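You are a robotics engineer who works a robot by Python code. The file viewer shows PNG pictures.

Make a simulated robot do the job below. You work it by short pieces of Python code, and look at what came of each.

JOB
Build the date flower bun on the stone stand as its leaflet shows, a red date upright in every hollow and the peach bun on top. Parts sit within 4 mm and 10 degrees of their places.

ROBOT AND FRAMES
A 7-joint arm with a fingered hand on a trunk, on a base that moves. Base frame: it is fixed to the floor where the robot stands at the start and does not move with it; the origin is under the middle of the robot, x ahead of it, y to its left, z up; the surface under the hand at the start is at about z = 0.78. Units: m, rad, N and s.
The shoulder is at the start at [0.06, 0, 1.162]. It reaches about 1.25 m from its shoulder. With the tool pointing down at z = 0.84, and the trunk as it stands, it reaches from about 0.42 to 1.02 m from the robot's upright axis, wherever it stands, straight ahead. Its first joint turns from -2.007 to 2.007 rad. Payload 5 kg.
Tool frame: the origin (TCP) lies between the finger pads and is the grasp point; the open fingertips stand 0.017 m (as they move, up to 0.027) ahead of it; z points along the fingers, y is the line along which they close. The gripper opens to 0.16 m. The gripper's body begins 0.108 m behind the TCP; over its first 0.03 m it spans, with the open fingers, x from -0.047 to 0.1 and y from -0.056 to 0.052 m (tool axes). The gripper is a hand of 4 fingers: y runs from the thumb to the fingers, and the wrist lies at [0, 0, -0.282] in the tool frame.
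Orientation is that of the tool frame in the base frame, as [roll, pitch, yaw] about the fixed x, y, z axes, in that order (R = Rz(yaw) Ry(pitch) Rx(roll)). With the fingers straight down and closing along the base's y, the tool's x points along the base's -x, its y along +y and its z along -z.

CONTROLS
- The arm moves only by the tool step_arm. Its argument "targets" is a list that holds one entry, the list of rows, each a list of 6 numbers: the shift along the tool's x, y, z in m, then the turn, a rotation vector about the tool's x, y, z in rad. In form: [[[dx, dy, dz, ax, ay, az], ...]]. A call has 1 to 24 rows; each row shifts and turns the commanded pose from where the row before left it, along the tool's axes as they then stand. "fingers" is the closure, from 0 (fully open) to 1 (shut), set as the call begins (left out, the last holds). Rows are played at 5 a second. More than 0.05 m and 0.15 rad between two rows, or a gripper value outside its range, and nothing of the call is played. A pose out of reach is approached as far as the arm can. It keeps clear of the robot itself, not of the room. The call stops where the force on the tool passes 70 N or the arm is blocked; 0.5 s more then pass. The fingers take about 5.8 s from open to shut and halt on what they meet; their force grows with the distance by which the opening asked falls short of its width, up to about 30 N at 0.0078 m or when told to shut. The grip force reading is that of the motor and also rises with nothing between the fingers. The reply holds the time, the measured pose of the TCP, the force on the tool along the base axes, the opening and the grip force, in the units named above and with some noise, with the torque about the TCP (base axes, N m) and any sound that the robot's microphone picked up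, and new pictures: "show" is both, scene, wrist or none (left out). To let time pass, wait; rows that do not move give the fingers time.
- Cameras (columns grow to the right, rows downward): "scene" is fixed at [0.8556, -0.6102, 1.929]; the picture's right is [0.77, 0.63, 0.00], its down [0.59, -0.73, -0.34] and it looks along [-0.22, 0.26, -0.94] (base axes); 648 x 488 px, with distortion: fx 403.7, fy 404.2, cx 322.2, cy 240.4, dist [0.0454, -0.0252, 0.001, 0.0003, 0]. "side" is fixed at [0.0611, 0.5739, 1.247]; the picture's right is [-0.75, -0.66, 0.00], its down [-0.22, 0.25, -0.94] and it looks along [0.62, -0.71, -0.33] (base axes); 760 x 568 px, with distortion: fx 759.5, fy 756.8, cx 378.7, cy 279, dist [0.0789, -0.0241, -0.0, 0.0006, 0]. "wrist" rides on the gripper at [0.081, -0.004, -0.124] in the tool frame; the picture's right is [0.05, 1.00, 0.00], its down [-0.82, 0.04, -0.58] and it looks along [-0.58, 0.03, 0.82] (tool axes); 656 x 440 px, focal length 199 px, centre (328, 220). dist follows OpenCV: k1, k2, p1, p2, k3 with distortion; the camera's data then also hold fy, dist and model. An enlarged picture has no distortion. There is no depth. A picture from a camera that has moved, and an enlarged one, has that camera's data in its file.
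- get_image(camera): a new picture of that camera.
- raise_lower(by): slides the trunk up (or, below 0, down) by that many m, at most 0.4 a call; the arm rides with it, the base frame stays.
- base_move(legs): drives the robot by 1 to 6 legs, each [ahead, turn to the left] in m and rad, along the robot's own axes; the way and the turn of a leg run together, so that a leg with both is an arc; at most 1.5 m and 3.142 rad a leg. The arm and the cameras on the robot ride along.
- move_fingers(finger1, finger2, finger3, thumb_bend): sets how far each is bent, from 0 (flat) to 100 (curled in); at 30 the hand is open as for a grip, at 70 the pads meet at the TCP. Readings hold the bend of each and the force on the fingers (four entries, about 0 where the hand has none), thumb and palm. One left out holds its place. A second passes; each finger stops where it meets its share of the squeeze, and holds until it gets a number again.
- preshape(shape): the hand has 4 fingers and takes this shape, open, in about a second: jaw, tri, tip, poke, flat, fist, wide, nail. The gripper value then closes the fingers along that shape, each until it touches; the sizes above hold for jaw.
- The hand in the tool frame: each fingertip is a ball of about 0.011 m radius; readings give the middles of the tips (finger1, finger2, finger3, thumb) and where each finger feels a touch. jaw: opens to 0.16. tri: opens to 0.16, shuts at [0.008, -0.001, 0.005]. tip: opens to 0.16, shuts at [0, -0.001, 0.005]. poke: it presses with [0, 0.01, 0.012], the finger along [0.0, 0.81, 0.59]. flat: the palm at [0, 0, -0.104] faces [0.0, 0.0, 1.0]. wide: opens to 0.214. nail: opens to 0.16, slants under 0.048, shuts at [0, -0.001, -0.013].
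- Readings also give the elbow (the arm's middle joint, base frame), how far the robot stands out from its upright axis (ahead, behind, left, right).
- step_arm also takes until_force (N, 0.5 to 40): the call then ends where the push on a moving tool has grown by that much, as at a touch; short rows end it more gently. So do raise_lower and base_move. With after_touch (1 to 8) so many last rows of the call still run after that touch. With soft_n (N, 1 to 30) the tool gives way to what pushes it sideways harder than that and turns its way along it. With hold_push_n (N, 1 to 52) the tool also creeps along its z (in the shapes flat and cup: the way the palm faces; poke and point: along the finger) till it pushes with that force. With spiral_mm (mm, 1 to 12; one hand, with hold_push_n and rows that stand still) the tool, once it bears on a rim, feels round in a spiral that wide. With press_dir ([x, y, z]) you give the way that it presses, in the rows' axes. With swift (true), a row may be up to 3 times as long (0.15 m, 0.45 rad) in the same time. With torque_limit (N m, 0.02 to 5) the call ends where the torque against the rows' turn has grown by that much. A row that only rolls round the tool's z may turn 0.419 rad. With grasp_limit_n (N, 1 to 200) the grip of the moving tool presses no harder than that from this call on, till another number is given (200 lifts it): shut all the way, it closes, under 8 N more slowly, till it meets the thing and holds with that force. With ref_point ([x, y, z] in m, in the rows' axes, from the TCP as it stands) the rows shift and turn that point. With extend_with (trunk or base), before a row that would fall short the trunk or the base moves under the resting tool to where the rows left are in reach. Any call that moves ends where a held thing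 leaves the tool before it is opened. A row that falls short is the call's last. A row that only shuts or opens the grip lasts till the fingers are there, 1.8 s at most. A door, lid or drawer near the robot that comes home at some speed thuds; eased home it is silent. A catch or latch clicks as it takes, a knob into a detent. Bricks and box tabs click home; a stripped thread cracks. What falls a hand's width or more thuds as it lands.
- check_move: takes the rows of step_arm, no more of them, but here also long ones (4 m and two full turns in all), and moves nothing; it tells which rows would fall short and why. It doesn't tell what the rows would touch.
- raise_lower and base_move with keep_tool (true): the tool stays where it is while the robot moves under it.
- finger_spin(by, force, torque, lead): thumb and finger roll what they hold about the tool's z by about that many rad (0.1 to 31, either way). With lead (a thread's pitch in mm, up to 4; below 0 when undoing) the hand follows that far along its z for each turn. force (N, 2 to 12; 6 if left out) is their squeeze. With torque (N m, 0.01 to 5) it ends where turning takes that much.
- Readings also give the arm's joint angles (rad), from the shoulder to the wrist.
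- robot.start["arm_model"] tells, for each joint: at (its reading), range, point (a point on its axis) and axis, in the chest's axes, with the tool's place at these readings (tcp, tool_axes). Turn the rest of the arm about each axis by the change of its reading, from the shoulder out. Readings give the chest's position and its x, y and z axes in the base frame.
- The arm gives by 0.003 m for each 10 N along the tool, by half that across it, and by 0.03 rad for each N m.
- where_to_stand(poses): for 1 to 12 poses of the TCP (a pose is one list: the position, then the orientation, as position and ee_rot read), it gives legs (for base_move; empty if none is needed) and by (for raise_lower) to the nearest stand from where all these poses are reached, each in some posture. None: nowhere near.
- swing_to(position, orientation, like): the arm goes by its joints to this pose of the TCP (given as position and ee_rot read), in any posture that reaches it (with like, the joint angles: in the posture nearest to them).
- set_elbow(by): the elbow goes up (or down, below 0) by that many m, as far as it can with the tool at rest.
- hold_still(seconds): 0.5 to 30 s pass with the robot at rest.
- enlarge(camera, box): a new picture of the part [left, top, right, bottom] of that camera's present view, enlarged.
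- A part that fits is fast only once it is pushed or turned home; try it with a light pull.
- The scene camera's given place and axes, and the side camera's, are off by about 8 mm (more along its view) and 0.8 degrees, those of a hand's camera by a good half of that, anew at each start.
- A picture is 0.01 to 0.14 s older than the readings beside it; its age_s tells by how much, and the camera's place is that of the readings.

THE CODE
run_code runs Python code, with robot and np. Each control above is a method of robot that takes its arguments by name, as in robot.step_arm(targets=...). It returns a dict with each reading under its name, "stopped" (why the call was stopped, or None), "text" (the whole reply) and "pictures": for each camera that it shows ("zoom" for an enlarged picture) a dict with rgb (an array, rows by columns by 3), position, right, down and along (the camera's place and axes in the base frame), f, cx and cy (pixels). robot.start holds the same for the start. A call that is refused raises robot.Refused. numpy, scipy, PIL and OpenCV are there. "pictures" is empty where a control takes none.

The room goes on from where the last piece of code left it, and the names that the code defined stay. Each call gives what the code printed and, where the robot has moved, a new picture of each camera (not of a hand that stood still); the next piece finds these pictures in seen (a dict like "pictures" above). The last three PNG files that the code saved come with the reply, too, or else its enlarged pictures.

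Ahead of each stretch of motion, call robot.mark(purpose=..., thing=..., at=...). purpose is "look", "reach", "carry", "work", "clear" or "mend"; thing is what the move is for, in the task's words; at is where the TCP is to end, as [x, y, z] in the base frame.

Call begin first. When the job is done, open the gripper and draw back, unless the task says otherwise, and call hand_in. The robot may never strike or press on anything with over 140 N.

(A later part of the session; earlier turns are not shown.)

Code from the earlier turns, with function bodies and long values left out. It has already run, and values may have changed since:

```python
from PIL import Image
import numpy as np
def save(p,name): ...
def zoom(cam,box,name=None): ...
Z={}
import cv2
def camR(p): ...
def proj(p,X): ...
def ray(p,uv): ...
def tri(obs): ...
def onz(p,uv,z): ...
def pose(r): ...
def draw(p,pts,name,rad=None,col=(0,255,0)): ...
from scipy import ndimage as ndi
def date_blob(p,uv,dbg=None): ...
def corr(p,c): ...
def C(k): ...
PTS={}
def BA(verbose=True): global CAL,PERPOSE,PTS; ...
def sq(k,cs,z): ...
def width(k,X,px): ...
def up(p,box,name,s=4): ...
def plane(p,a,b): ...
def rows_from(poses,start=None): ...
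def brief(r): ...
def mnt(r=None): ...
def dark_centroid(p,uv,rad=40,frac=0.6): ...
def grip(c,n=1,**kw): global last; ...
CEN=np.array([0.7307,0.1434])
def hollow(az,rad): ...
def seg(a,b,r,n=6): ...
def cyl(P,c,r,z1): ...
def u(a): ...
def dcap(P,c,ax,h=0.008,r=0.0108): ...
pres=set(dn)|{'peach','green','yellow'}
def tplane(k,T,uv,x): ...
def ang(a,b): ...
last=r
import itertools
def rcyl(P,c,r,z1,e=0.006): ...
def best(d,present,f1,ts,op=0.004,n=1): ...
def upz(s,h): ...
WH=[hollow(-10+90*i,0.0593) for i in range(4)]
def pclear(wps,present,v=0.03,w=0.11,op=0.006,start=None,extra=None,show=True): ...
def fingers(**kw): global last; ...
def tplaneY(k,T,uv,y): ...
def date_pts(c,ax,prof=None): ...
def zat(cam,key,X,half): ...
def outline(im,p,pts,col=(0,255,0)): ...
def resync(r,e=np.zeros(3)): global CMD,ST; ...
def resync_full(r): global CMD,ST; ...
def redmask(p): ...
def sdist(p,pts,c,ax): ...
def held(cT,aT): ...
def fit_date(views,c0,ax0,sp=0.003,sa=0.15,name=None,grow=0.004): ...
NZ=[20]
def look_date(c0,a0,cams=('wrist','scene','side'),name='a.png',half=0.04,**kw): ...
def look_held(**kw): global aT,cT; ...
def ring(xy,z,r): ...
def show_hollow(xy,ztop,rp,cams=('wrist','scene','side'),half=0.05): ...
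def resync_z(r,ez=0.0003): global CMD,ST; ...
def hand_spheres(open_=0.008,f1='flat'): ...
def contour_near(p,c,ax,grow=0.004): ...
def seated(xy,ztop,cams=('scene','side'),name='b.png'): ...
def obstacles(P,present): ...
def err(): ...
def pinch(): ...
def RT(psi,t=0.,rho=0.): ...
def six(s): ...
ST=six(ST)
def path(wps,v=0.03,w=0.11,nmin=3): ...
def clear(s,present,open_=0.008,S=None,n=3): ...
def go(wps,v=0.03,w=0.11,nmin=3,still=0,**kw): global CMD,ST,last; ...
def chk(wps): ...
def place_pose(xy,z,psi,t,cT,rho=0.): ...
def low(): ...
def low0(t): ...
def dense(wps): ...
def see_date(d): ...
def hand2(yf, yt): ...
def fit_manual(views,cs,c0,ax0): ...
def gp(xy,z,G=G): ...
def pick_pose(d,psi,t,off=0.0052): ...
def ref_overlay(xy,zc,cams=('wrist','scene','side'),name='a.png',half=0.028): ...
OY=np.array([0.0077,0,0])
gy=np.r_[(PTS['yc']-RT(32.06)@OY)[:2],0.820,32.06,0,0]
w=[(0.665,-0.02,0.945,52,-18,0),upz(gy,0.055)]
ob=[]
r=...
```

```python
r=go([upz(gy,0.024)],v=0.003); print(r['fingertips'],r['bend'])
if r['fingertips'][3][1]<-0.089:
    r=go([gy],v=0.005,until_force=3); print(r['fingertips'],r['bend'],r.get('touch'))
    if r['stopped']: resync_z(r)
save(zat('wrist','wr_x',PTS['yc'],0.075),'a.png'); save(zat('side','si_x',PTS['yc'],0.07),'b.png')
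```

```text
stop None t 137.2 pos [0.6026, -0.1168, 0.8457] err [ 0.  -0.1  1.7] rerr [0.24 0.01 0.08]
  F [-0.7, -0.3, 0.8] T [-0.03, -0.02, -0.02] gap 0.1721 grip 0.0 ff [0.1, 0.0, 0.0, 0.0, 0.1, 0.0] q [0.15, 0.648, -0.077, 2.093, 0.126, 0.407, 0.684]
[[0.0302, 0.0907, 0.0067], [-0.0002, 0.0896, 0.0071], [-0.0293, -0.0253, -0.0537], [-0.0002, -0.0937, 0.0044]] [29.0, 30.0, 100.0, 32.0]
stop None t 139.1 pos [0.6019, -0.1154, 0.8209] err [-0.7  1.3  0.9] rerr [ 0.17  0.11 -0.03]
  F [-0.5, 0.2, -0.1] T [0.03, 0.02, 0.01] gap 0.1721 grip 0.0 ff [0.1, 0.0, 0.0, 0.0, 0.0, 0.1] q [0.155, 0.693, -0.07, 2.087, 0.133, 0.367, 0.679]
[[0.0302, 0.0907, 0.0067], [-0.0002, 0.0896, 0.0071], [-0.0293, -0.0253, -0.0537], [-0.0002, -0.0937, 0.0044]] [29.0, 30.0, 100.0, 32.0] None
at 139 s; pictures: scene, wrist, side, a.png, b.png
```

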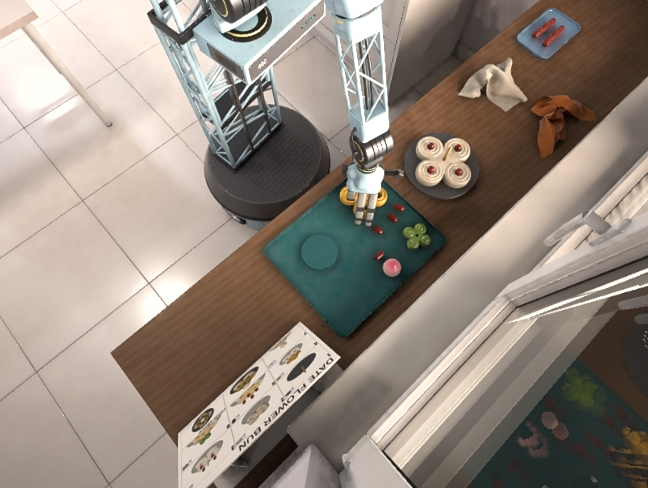

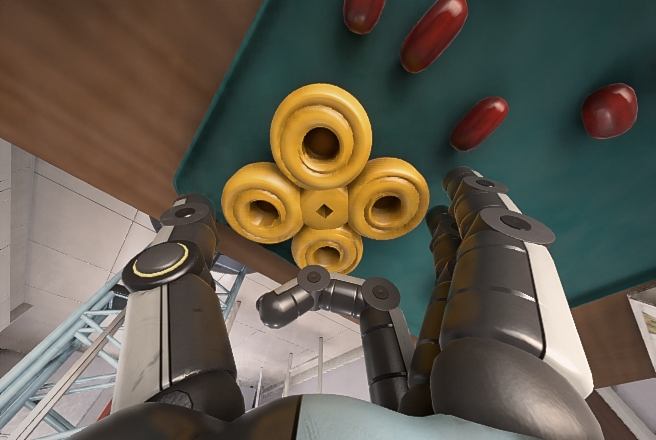

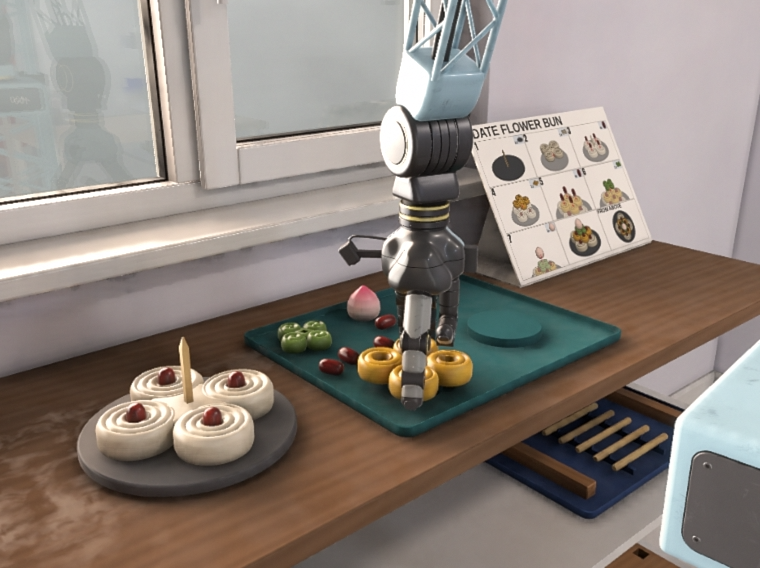

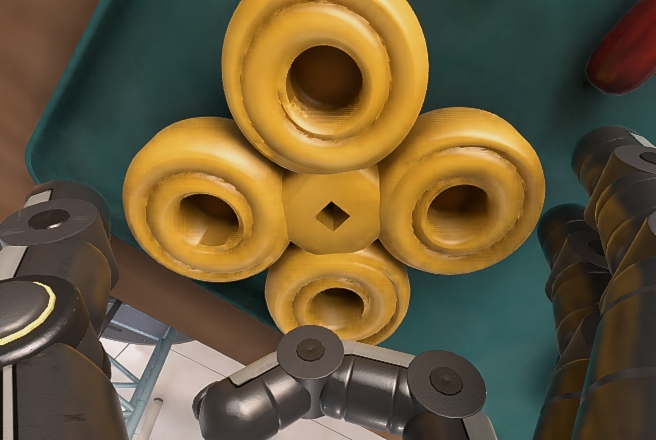

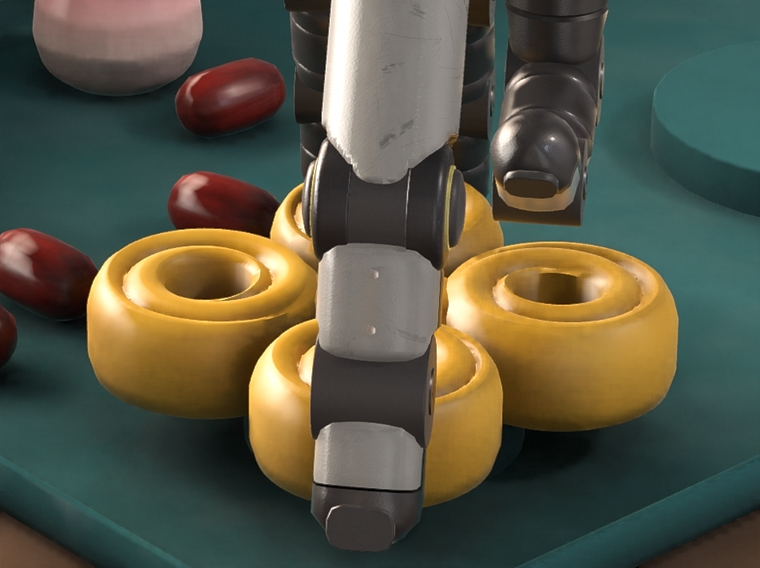

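```python
r=fingers(finger1=50,finger2=50,thumb_bend=50); print(r.get('touch'))
save(zat('wrist','wr_x',PTS['yc'],0.075),'a.png')
```

```text
stop None t 140.4 pos [0.6019, -0.1154, 0.8211] err [-0.7  1.3  1.1] rerr [ 0.24  0.01 -0.03]
  F [0.6, 0.4, -1.8] T [-0.02, -0.04, 0.04] gap 0.1542 grip 1.0 ff [0.1, 1.3, 0.0, 0.0, 1.1, 0.1] q [0.154, 0.693, -0.07, 2.089, 0.133, 0.367, 0.681]
  tips [[0.03, 0.0813, 0.0095], [-0.0008, 0.0802, 0.01], [-0.0293, -0.0253, -0.0537], [0.0, -0.0847, 0.0058]] [34.0, 35.0, 100.0, 35.0]
[None, [0.0024, 0.0703, 0.0066], None, [0.0021, -0.0721, 0.001]]
at 140 s; pictures: scene, wrist, side, a.png
```

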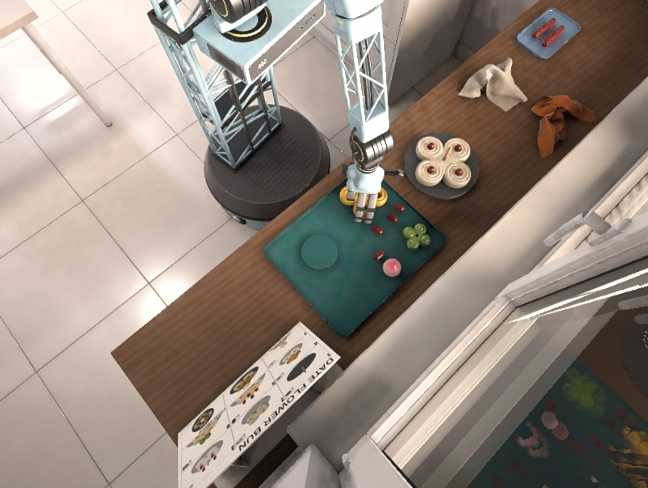

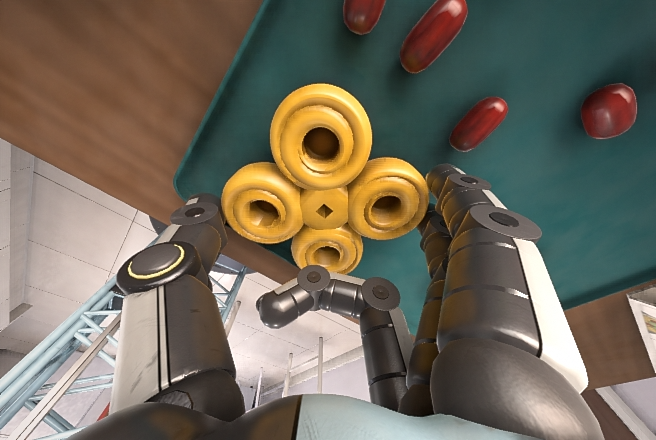

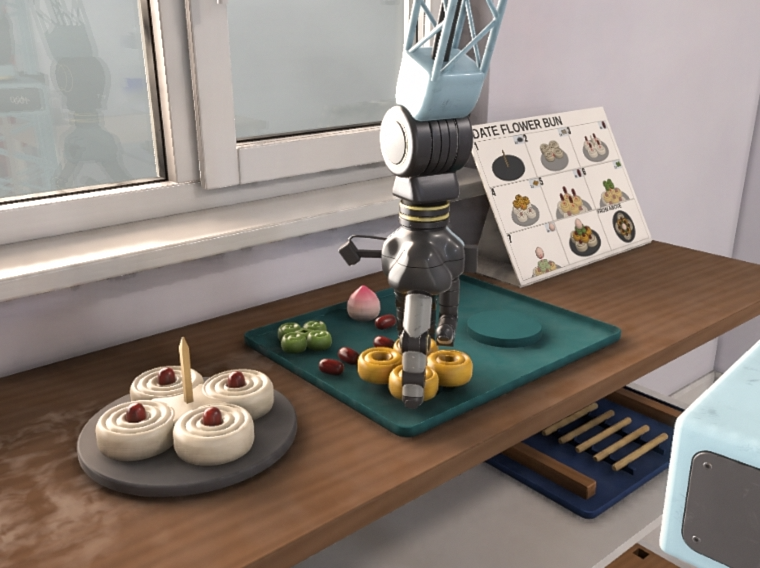

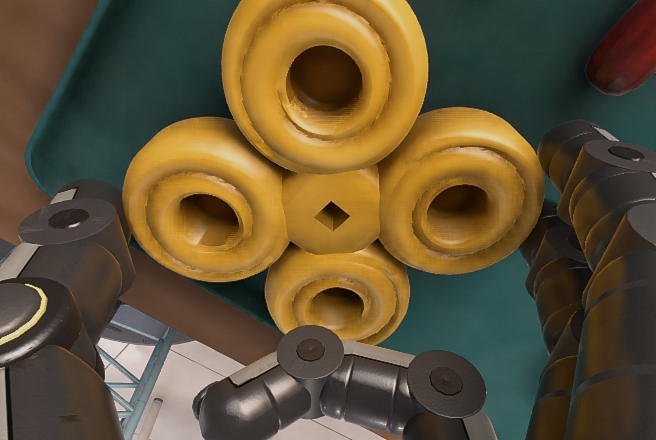

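```python
def wait(s):
    global last
    r=robot.hold_still(seconds=s); last=r; brief(r); print('  tips',r['fingertips'],r['bend'],r.get('touch')); return r
r=wait(1.0)
```

```text
stop None t 141.4 pos [0.602, -0.1155, 0.8208] err [-0.6  1.2  0.8] rerr [ 0.17  0.11 -0.03]
  F [-0.4, -0.6, 0.2] T [-0.01, -0.02, -0.02] gap 0.1499 grip 2.1 ff [1.1, 1.5, 0.0, 0.0, 2.1, 0.1] q [0.154, 0.693, -0.07, 2.087, 0.133, 0.367, 0.681]
  tips [[0.0301, 0.0788, 0.0082], [-0.0001, 0.0805, 0.0089], [-0.0293, -0.0253, -0.0537], [0.0001, -0.0841, 0.0045]] [36.0, 35.0, 100.0, 36.0] [[0.0276, 0.0692, 0.0103], [0.002, 0.0712, 0.0074], None, [0.002, -0.0723, 0.0011]]
at 141 s; pictures: scene, wrist, side
```

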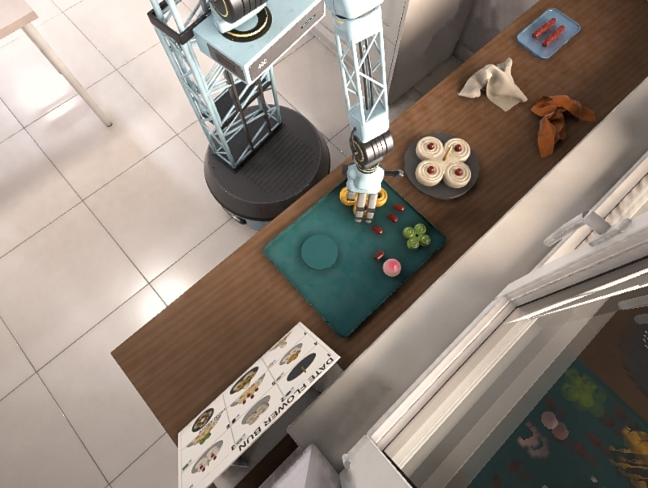

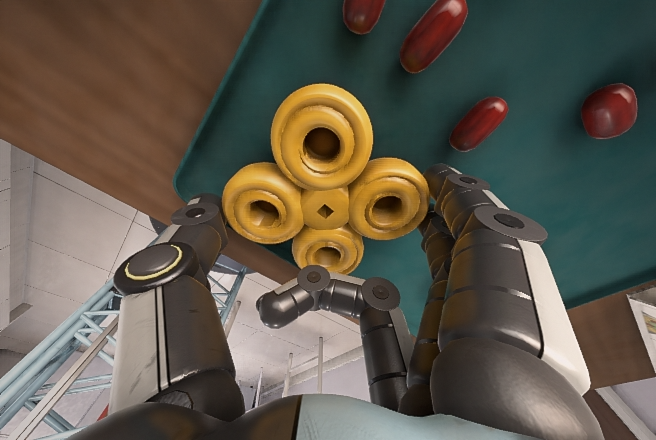

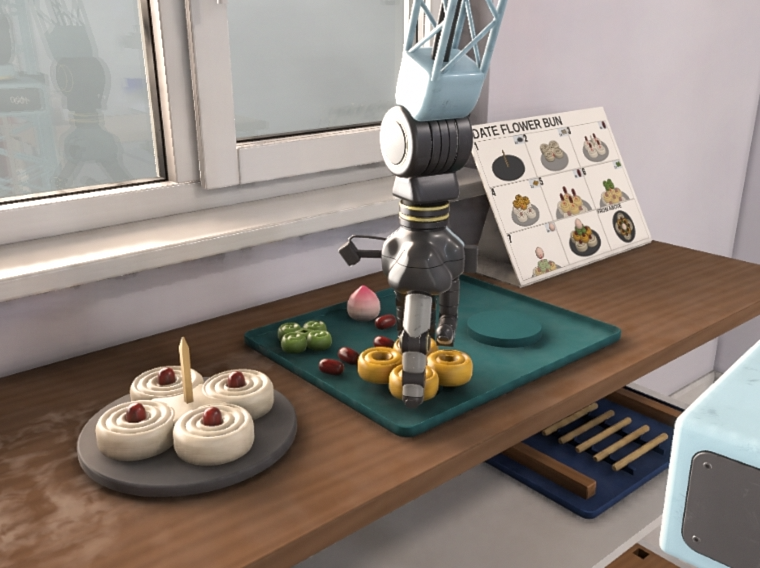

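```python
r=fingers(finger1=60,finger2=60,thumb_bend=60); print(r.get('touch'))
```

```text
stop None t 142.2 pos [0.6019, -0.1152, 0.8209] err [-0.7  1.5  0.9] rerr [0.17 0.11 0.08]
  F [0.3, 1.3, -0.6] T [-0.04, -0.03, -0.01] gap 0.1486 grip 2.2 ff [1.9, 0.0, 0.0, 0.1, 2.4, 0.0] q [0.155, 0.693, -0.07, 2.087, 0.133, 0.367, 0.679]
  tips [[0.0301, 0.0771, 0.0081], [-0.0005, 0.0816, 0.0085], [-0.0293, -0.0253, -0.0537], [0.0001, -0.0827, 0.0053]] [36.0, 34.0, 100.0, 37.0]
[[0.0275, 0.0697, 0.0081], None, None, [0.0015, -0.0716, 0.0014]]
at 142 s; pictures: scene, wrist, side
```

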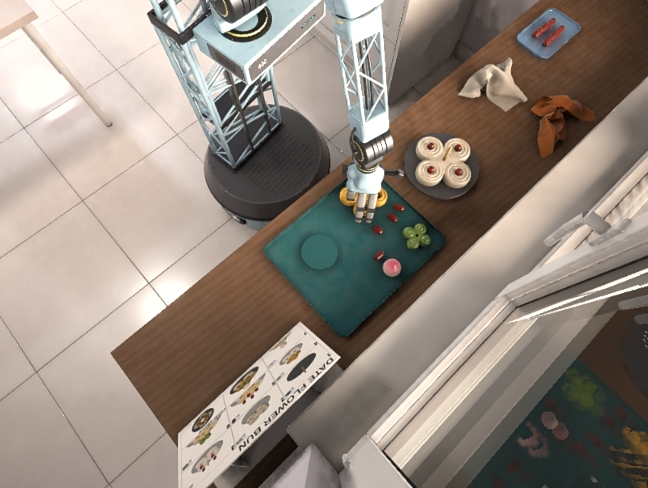

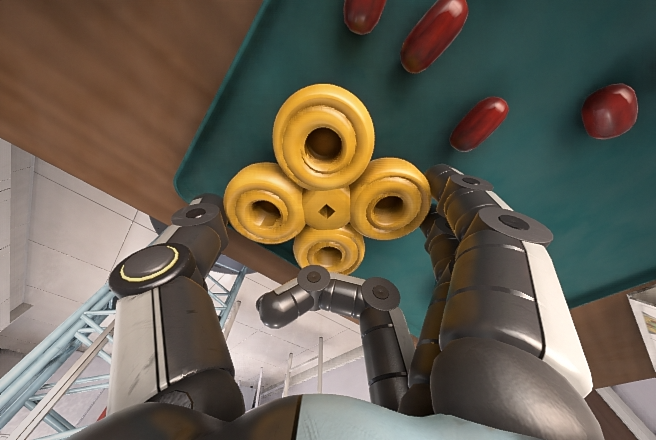

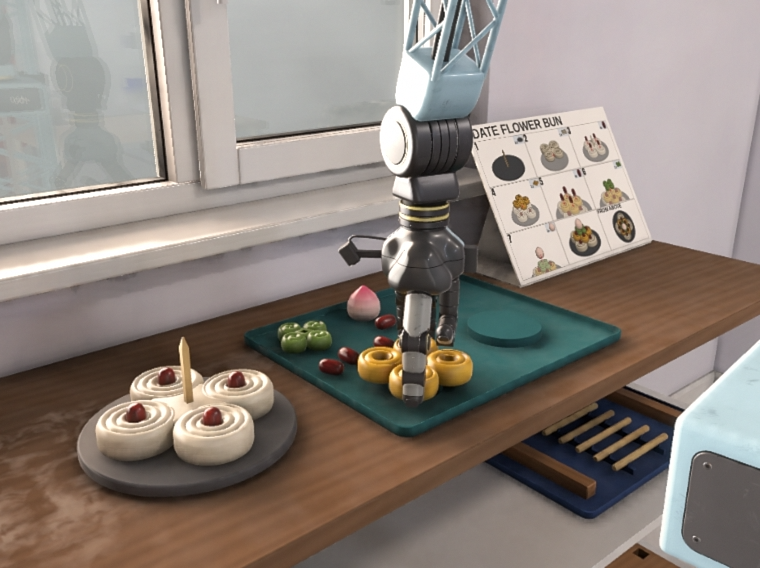

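```python
r=robot.step_arm(targets=[[[0.]*6]*3],grasp_limit_n=24); last=r; brief(r); print(r['fingertips'],r.get('touch'))
if r['finger forces'][4]<5 or min(r['finger forces'][:2])<1.5:
    r=fingers(finger1=60,finger2=60,thumb_bend=60); print(r.get('touch'))
```

```text
stop None t 142.9 pos [0.6019, -0.1152, 0.8209] err [-0.7  1.5  0.9] rerr [0.17 0.11 0.08]
  F [0.1, 0.9, -0.4] T [-0.04, 0.01, 0.0] gap 0.1486 grip 1.7 ff [1.9, 0.1, 0.0, 0.0, 2.4, 0.1] q [0.154, 0.693, -0.07, 2.089, 0.133, 0.367, 0.681]
[[0.0301, 0.0771, 0.0081], [-0.0005, 0.0816, 0.0085], [-0.0293, -0.0253, -0.0537], [0.0001, -0.0827, 0.0053]] [[0.0264, 0.0698, 0.0079], None, None, [0.002, -0.0709, 0.0012]]
stop None t 143.9 pos [0.602, -0.1155, 0.8207] err [-0.6  1.2  0.7] rerr [0.17 0.11 0.08]
  F [0.1, -0.2, 0.2] T [0.0, 0.02, 0.01] gap 0.1463 grip 10.7 ff [5.2, 6.1, 0.1, 0.1, 11.0, 0.0] q [0.154, 0.693, -0.07, 2.087, 0.133, 0.367, 0.681]
  tips [[0.0301, 0.0771, 0.0081], [0.0003, 0.081, 0.0088], [-0.0293, -0.0253, -0.0537], [-0.0002, -0.0799, 0.0034]] [36.0, 35.0, 100.0, 39.0]
[[0.0269, 0.0709, 0.0087], [0.002, 0.0734, 0.004], None, [0.0011, -0.0699, -0.0006]]
at 144 s; pictures: scene, wrist, side
```

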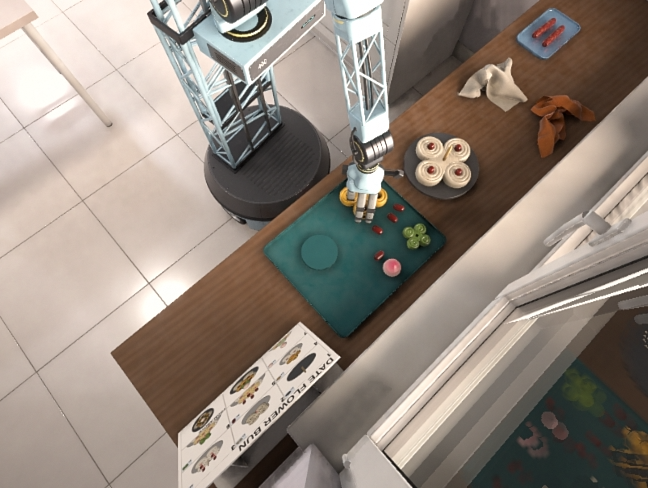

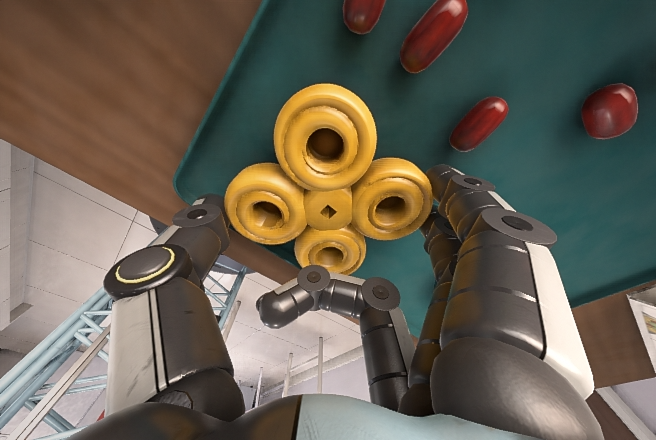

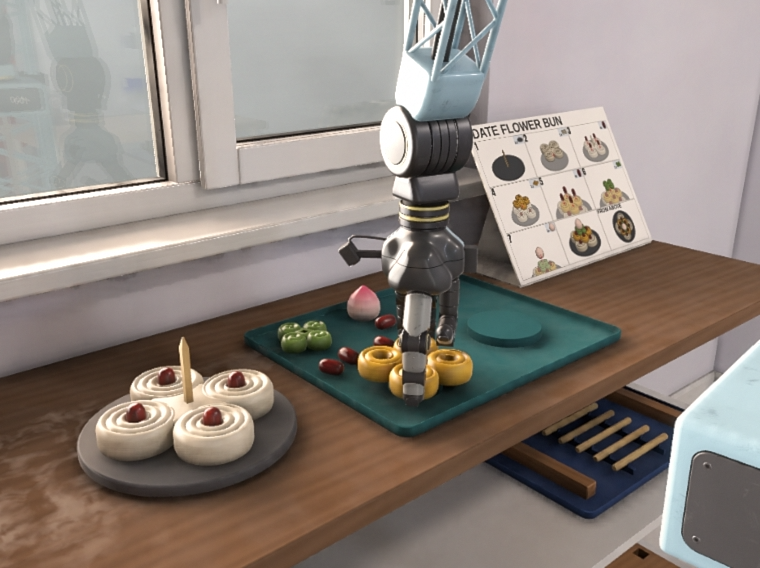

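```python
def hole_corners(p,uv,rad,thr=0.82):
    g=cv2.GaussianBlur(p['rgb'].astype(np.float32).mean(2),(0,0),1); x0,y0=max(0,int(uv[0]-rad)),max(0,int(uv[1]-rad)); w=g[y0:y0+2*rad,x0:x0+2*rad]
    m=w<np.median(w)*thr; lab,n=ndi.label(m); l=lab[np.unravel_index(np.argmin(w+1e3*(np.hypot(*(np.mgrid[:w.shape[0],:w.shape[1]]-rad))>0.7*rad)),w.shape)]
    ys,xs=np.nonzero(lab==l); hull=cv2.convexHull(np.c_[xs+x0,ys+y0].astype(np.float32))[:,0]
    q=max(itertools.combinations(hull,4),key=lambda q:cv2.contourArea(np.array(q))) if len(hull)<45 else cv2.approxPolyDP(hull,8,True)[:,0]
    return np.array(q,float)
def diagx(q):
    A=np.c_[q[2]-q[0],q[1]-q[3]]; t=np.linalg.solve(A,q[1]-q[0]); return q[0]+t[0]*(q[2]-q[0])
def look_hole(X,cams=('wrist','side'),name='a.png',half=0.02,rad=110):
    NZ[0]+=1; ob=[];ims=[]
    for cam in cams:
        k=cam[:2]+str(NZ[0]); p=zat(cam,k,X,half); q=hole_corners(p,proj(p,X)[0],rad); ob.append((p,diagx(q),k,q))
        im=p['rgb'].copy(); cv2.polylines(im,[q.astype(np.int32)],True,(0,0,255),1); ims.append(cv2.resize(im,(int(im.shape[1]*400/im.shape[0]),400),interpolation=cv2.INTER_AREA))
    Image.fromarray(np.hstack(ims)).save(name)
    if len(ob)>1: H,e=tri([o[:2] for o in ob]); print('hole',H,e)
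    else: H=onz(ob[0][0],ob[0][1],X[2]); print('hole',H)
    for o in ob: s,a=sq(o[2],o[3],H[2]); print(' ',o[2],s,a,a.mean())
    return H
H=look_hole(PTS['yc']+0.002*u(-58),cams=('wrist',),name='b.png'); P,R=pose(last); hT=R.T@(H-P); print(hT)
psi=29.5; t=np.r_[CEN,0]-RT(psi)@[hT[0],hT[1],0]
robot.mark(purpose='carry',thing='yellow flower layer',at=[float(t[0]),float(t[1]),0.853])
pres.discard('yellow')
r=go([upz(ST,0.04),(0.63,-0.05,0.945,31.3,0),(t[0]-0.012,t[1]-0.03,0.962,psi,0),(t[0],t[1],0.942,psi,0)],v=0.028,still=2); print(r['fingertips'],r.get('touch'))
P,R=pose(last); H=look_hole(P+R@hT); print(R.T@(H-P),PTS['tip'])
save(zat('side','si_x',P,0.08),'c.png')
```

```text
hole [ 0.6121 -0.1151  0.8247]
  wr50 [8.5693 8.6549 8.5629 8.8434] [-7.799  -6.867  -6.5384 -6.8319] -7.009082689350553
[ 0.0088  0.005  -0.004 ]
stop None t 147.6 pos [0.7209, 0.1433, 0.9442] err [ 0.3 -0.1  2.2] rerr [ 0.03 -0.24 -0.05]
  F [-0.3, -0.1, -1.3] T [0.02, -0.02, 0.02] gap 0.1463 grip 10.7 ff [5.1, 6.1, 0.1, 0.1, 11.1, 0.0] q [-0.291, 0.642, -0.105, 1.761, 0.093, 0.74, 1.197]
[[0.0301, 0.0771, 0.0081], [0.0003, 0.081, 0.0088], [-0.0293, -0.0253, -0.0537], [-0.0002, -0.0799, 0.0034]] [[0.0272, 0.0697, 0.0085], [0.0015, 0.0727, 0.0052], None, [0.0018, -0.0702, 0.0002]]
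hole [0.7292 0.1448 0.9477] [np.float64(0.11), np.float64(0.11)]
  wr51 [8.4195 8.4648 8.691  8.3799] [ -9.1032  -8.2474  -9.6647 -10.0926] -9.276987902134914
  si51 [7.369  9.1062 8.4427 8.9621] [-12.0054 -12.4959 -13.4826 -19.3707] -14.338661395792224
[ 0.008   0.0028 -0.0035] [0.7309 0.1431 0.9042]
at 148 s; pictures: scene, wrist, side, b.png, a.png, c.png
```

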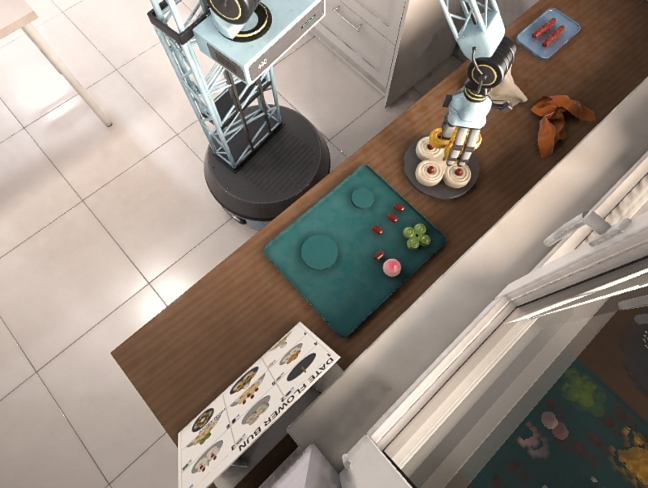

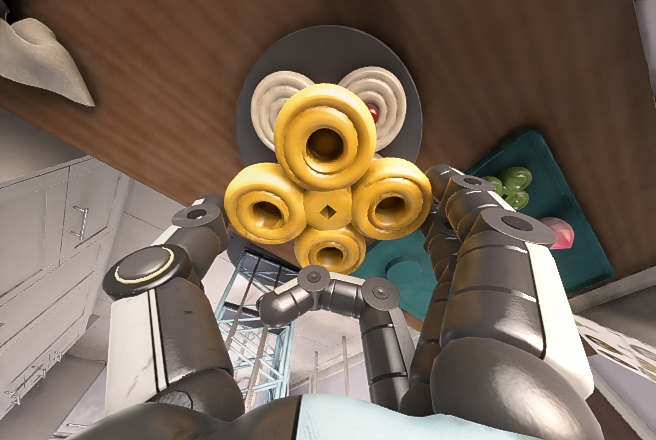

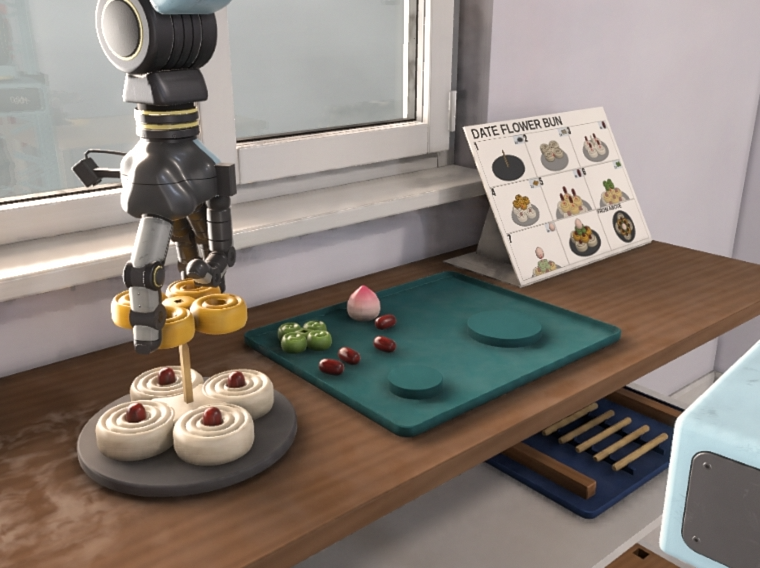

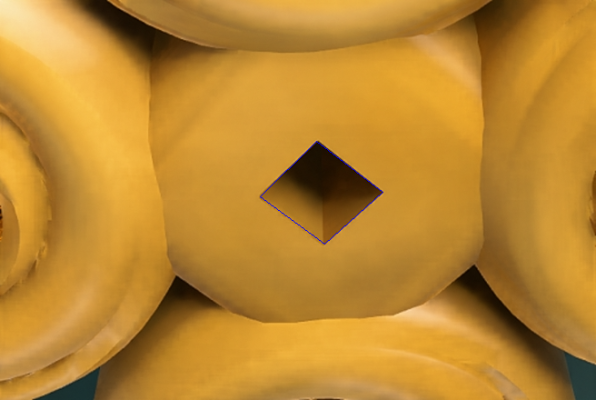

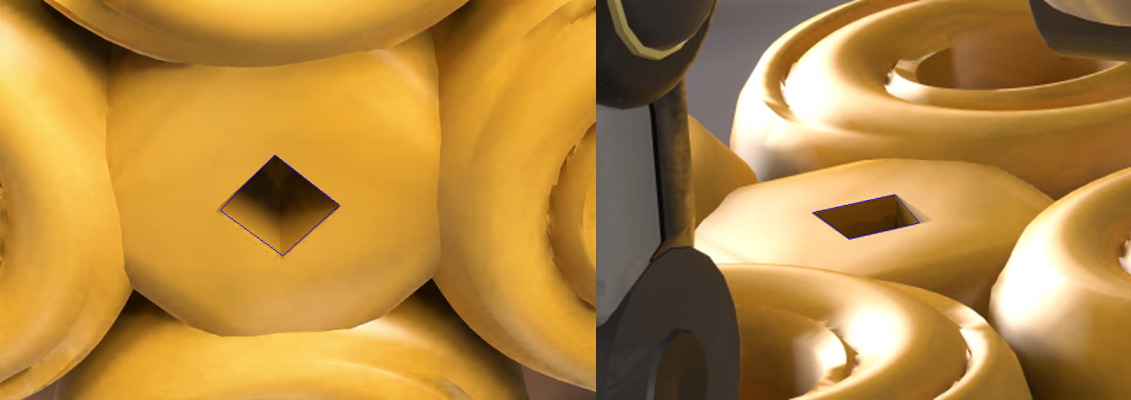

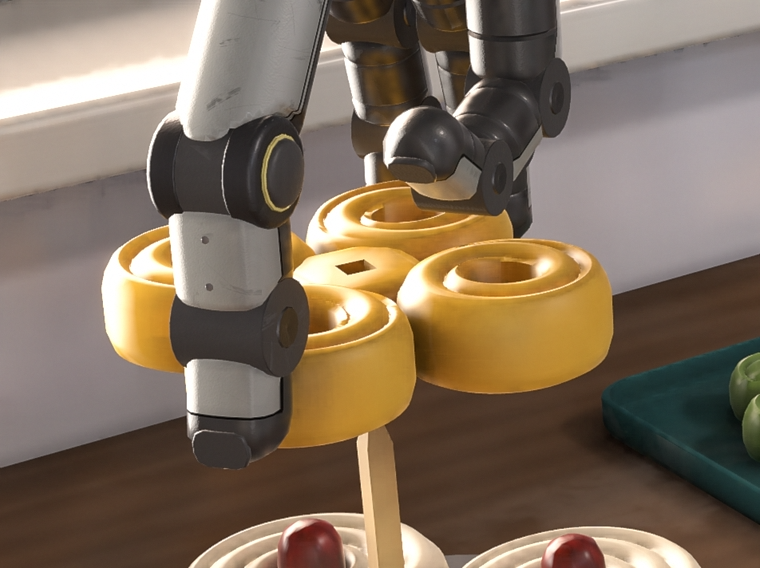

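```python
s=ST+[0.0013,-0.0014,0,-1.0,0,0]
r=go([np.r_[s[:2],0.931,s[3:]],np.r_[s[:2],0.850,s[3:]]],v=0.005,until_force=5); print(r['fingertips'],r.get('touch'))
if r['stopped']: resync_z(r,0.001)
g=np.r_[CEN,0.845]; save(zat('side','si_x',g,0.075),'a.png'); save(zat('wrist','wr_x',g+[0,0,0.01],0.09),'b.png')
```

```text
stop None t 152.2 pos [0.7223, 0.1428, 0.8498] err [ 0.4  0.8 -0.2] rerr [-0.08 -0.04  0.09]
  F [-0.1, -1.4, -1.9] T [-0.04, 0.04, 0.01] gap 0.1462 grip 11.1 ff [5.5, 6.8, 0.0, 0.0, 11.3, 0.0] q [-0.284, 0.777, -0.096, 1.765, 0.117, 0.604, 1.192]
[[0.0301, 0.0771, 0.0081], [0.0003, 0.081, 0.0088], [-0.0293, -0.0253, -0.0537], [-0.0002, -0.0799, 0.0034]] [[0.0272, 0.0696, 0.0066], [0.0023, 0.0734, 0.0058], None, [0.0012, -0.0699, -0.0003]]
at 152 s; pictures: scene, wrist, side, a.png, b.png
```

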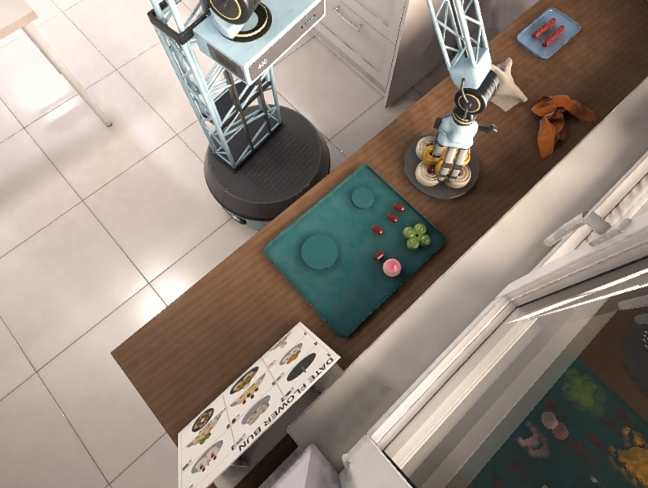

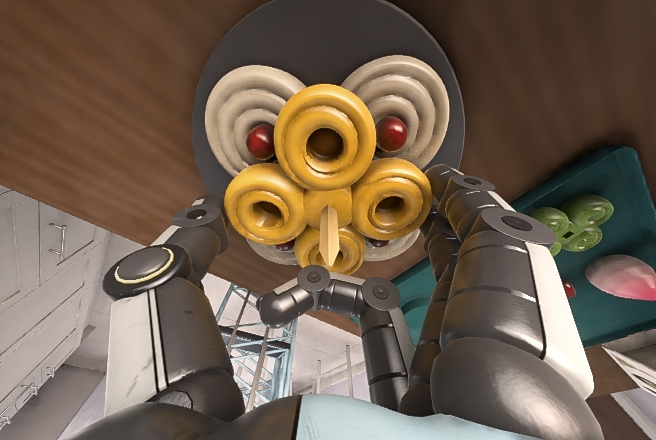

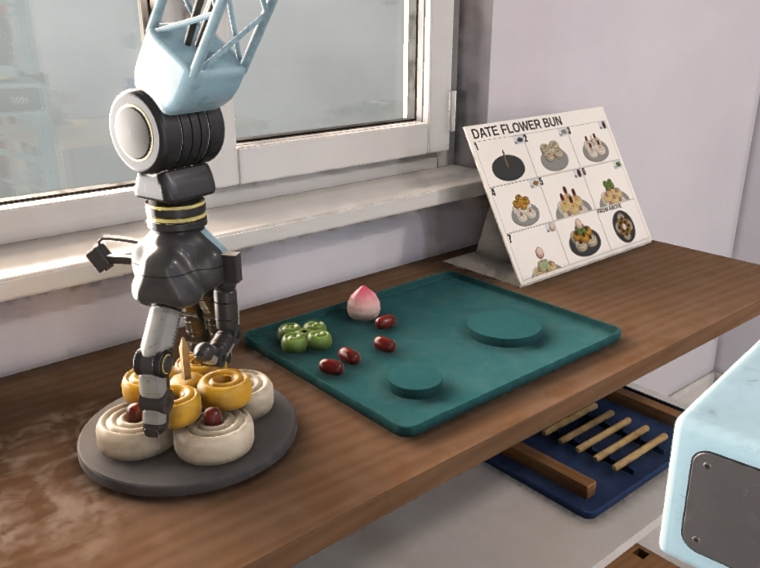

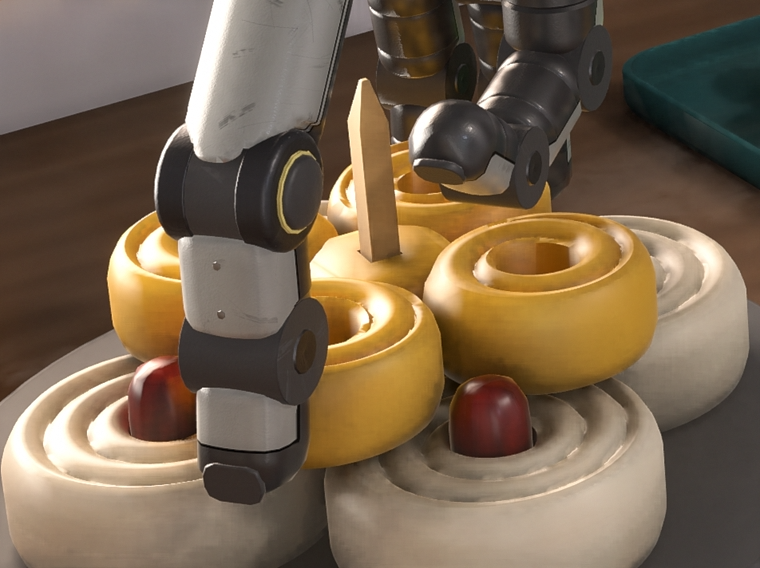

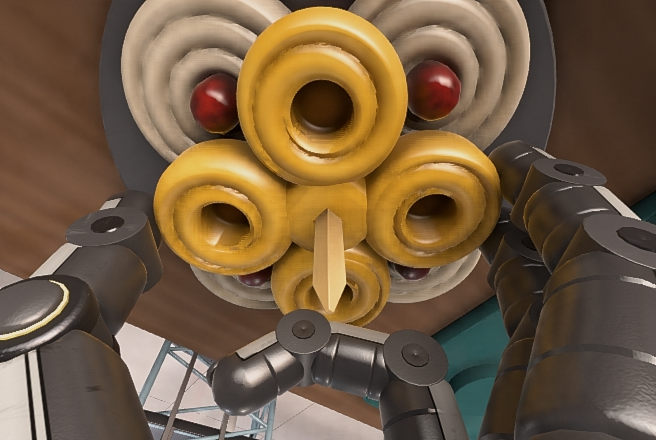

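```python
r=go([upz(ST,-0.004)],v=0.0012,until_force=4,still=2); print(r['fingertips'],r.get('touch'))
if r['stopped']: resync_z(r,0.0003)
save(zat('side','si_x',g,0.075),'a.png')
```

```text
stop stopped in row 5: the force on the tool changed by as much as was asked; the commanded pose now lies on the row's line, as far along as the tool got t 153.7 pos [0.723, 0.1425, 0.8482] err [1.1 0.5 2.2] rerr [-0.22 -0.38  0.09]
  F [0.2, -0.9, 0.9] T [-0.09, -0.04, -0.05] gap 0.1462 grip 11.9 ff [5.3, 6.7, 0.1, 0.0, 11.2, 0.0] q [-0.286, 0.778, -0.098, 1.766, 0.115, 0.599, 1.194]
[[0.0301, 0.0771, 0.0081], [0.0003, 0.081, 0.0088], [-0.0293, -0.0253, -0.0537], [-0.0002, -0.0799, 0.0034]] [[0.0265, 0.07, 0.0063], [0.0023, 0.0726, 0.006], None, [0.0015, -0.0702, 0.0002]]
at 154 s; pictures: scene, wrist, side, a.png
```

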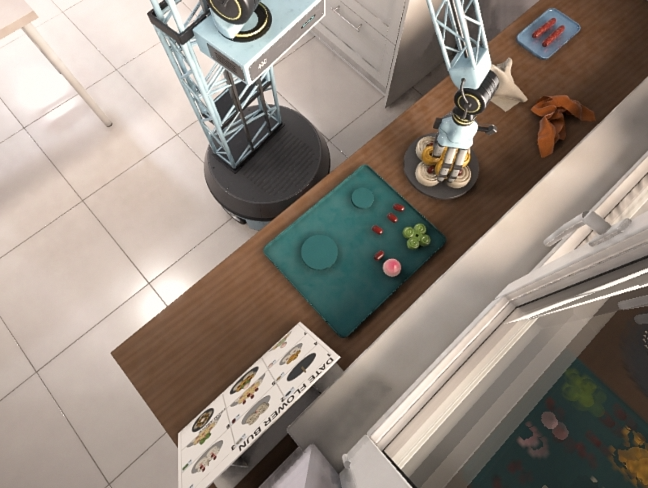

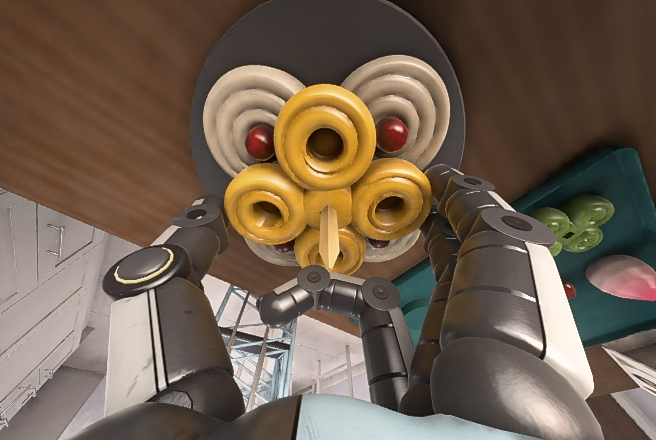

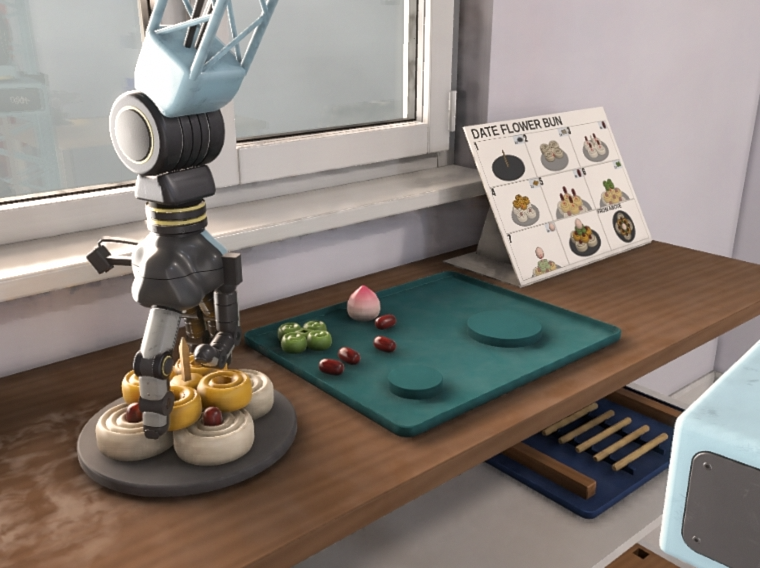

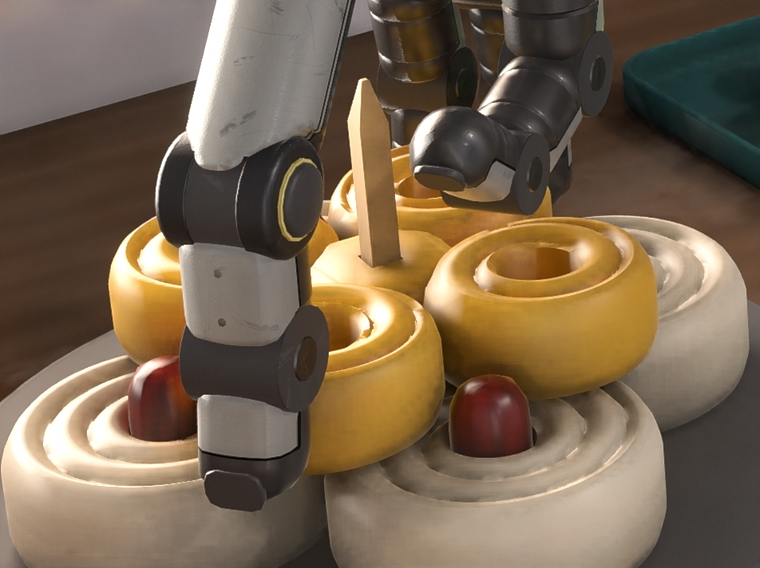

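```python
robot.mark(purpose='clear',thing='yellow flower layer',at=[float(ST[0]),float(ST[1]),0.94])
r=fingers(finger1=0,finger2=31,thumb_bend=31); print(r.get('touch'))
if max(r['finger forces'])>0.5 or r['fingertips'][3][1]>-0.086: r=wait(0.8)
if max(r['finger forces'])<0.5:
    r=go([upz(ST,0.092)],v=0.02,grasp_limit_n=9); print(r['fingertips'])
g=np.r_[CEN,0.85]
Z['dummy']=None
save(zat('side','si_y3',g,0.06),'a.png'); save(zat('wrist','wr_y3',g,0.085),'b.png'); save(zat('scene','sc_y3',g,0.085),'c.png')
```

```text
stop None t 155.1 pos [0.7228, 0.1414, 0.8484] err [ 0.9 -0.6  0.5] rerr [ 0.13 -0.06  0.09]
  F [0.3, 0.0, -0.4] T [0.05, 0.03, 0.02] gap 0.1964 grip 0.1 ff [0.0, 0.1, 0.1, 0.1, 0.0, 0.0] q [-0.278, 0.78, -0.093, 1.765, 0.119, 0.6, 1.185]
  tips [[0.03, 0.1132, -0.0061], [0.0, 0.0871, 0.0074], [-0.0293, -0.0253, -0.0537], [0.0002, -0.0961, 0.0017]] [12.0, 31.0, 100.0, 32.0]
None
stop None t 157.0 pos [0.7228, 0.1424, 0.9419] err [0.9 0.4 2. ] rerr [ 0.01 -0.32  0.09]
  F [-0.6, -0.7, 0.2] T [-0.02, 0.01, -0.02] gap 0.2065 grip 0.0 ff [0.1, 0.1, 0.0, 0.0, 0.0, 0.0] q [-0.298, 0.648, -0.117, 1.759, 0.105, 0.738, 1.199]
[[0.0303, 0.1252, -0.0153], [-0.0001, 0.0888, 0.0079], [-0.0293, -0.0253, -0.0537], [0.0003, -0.0943, 0.0032]]
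at 157 s; pictures: scene, wrist, side, a.png, b.png, c.png
```

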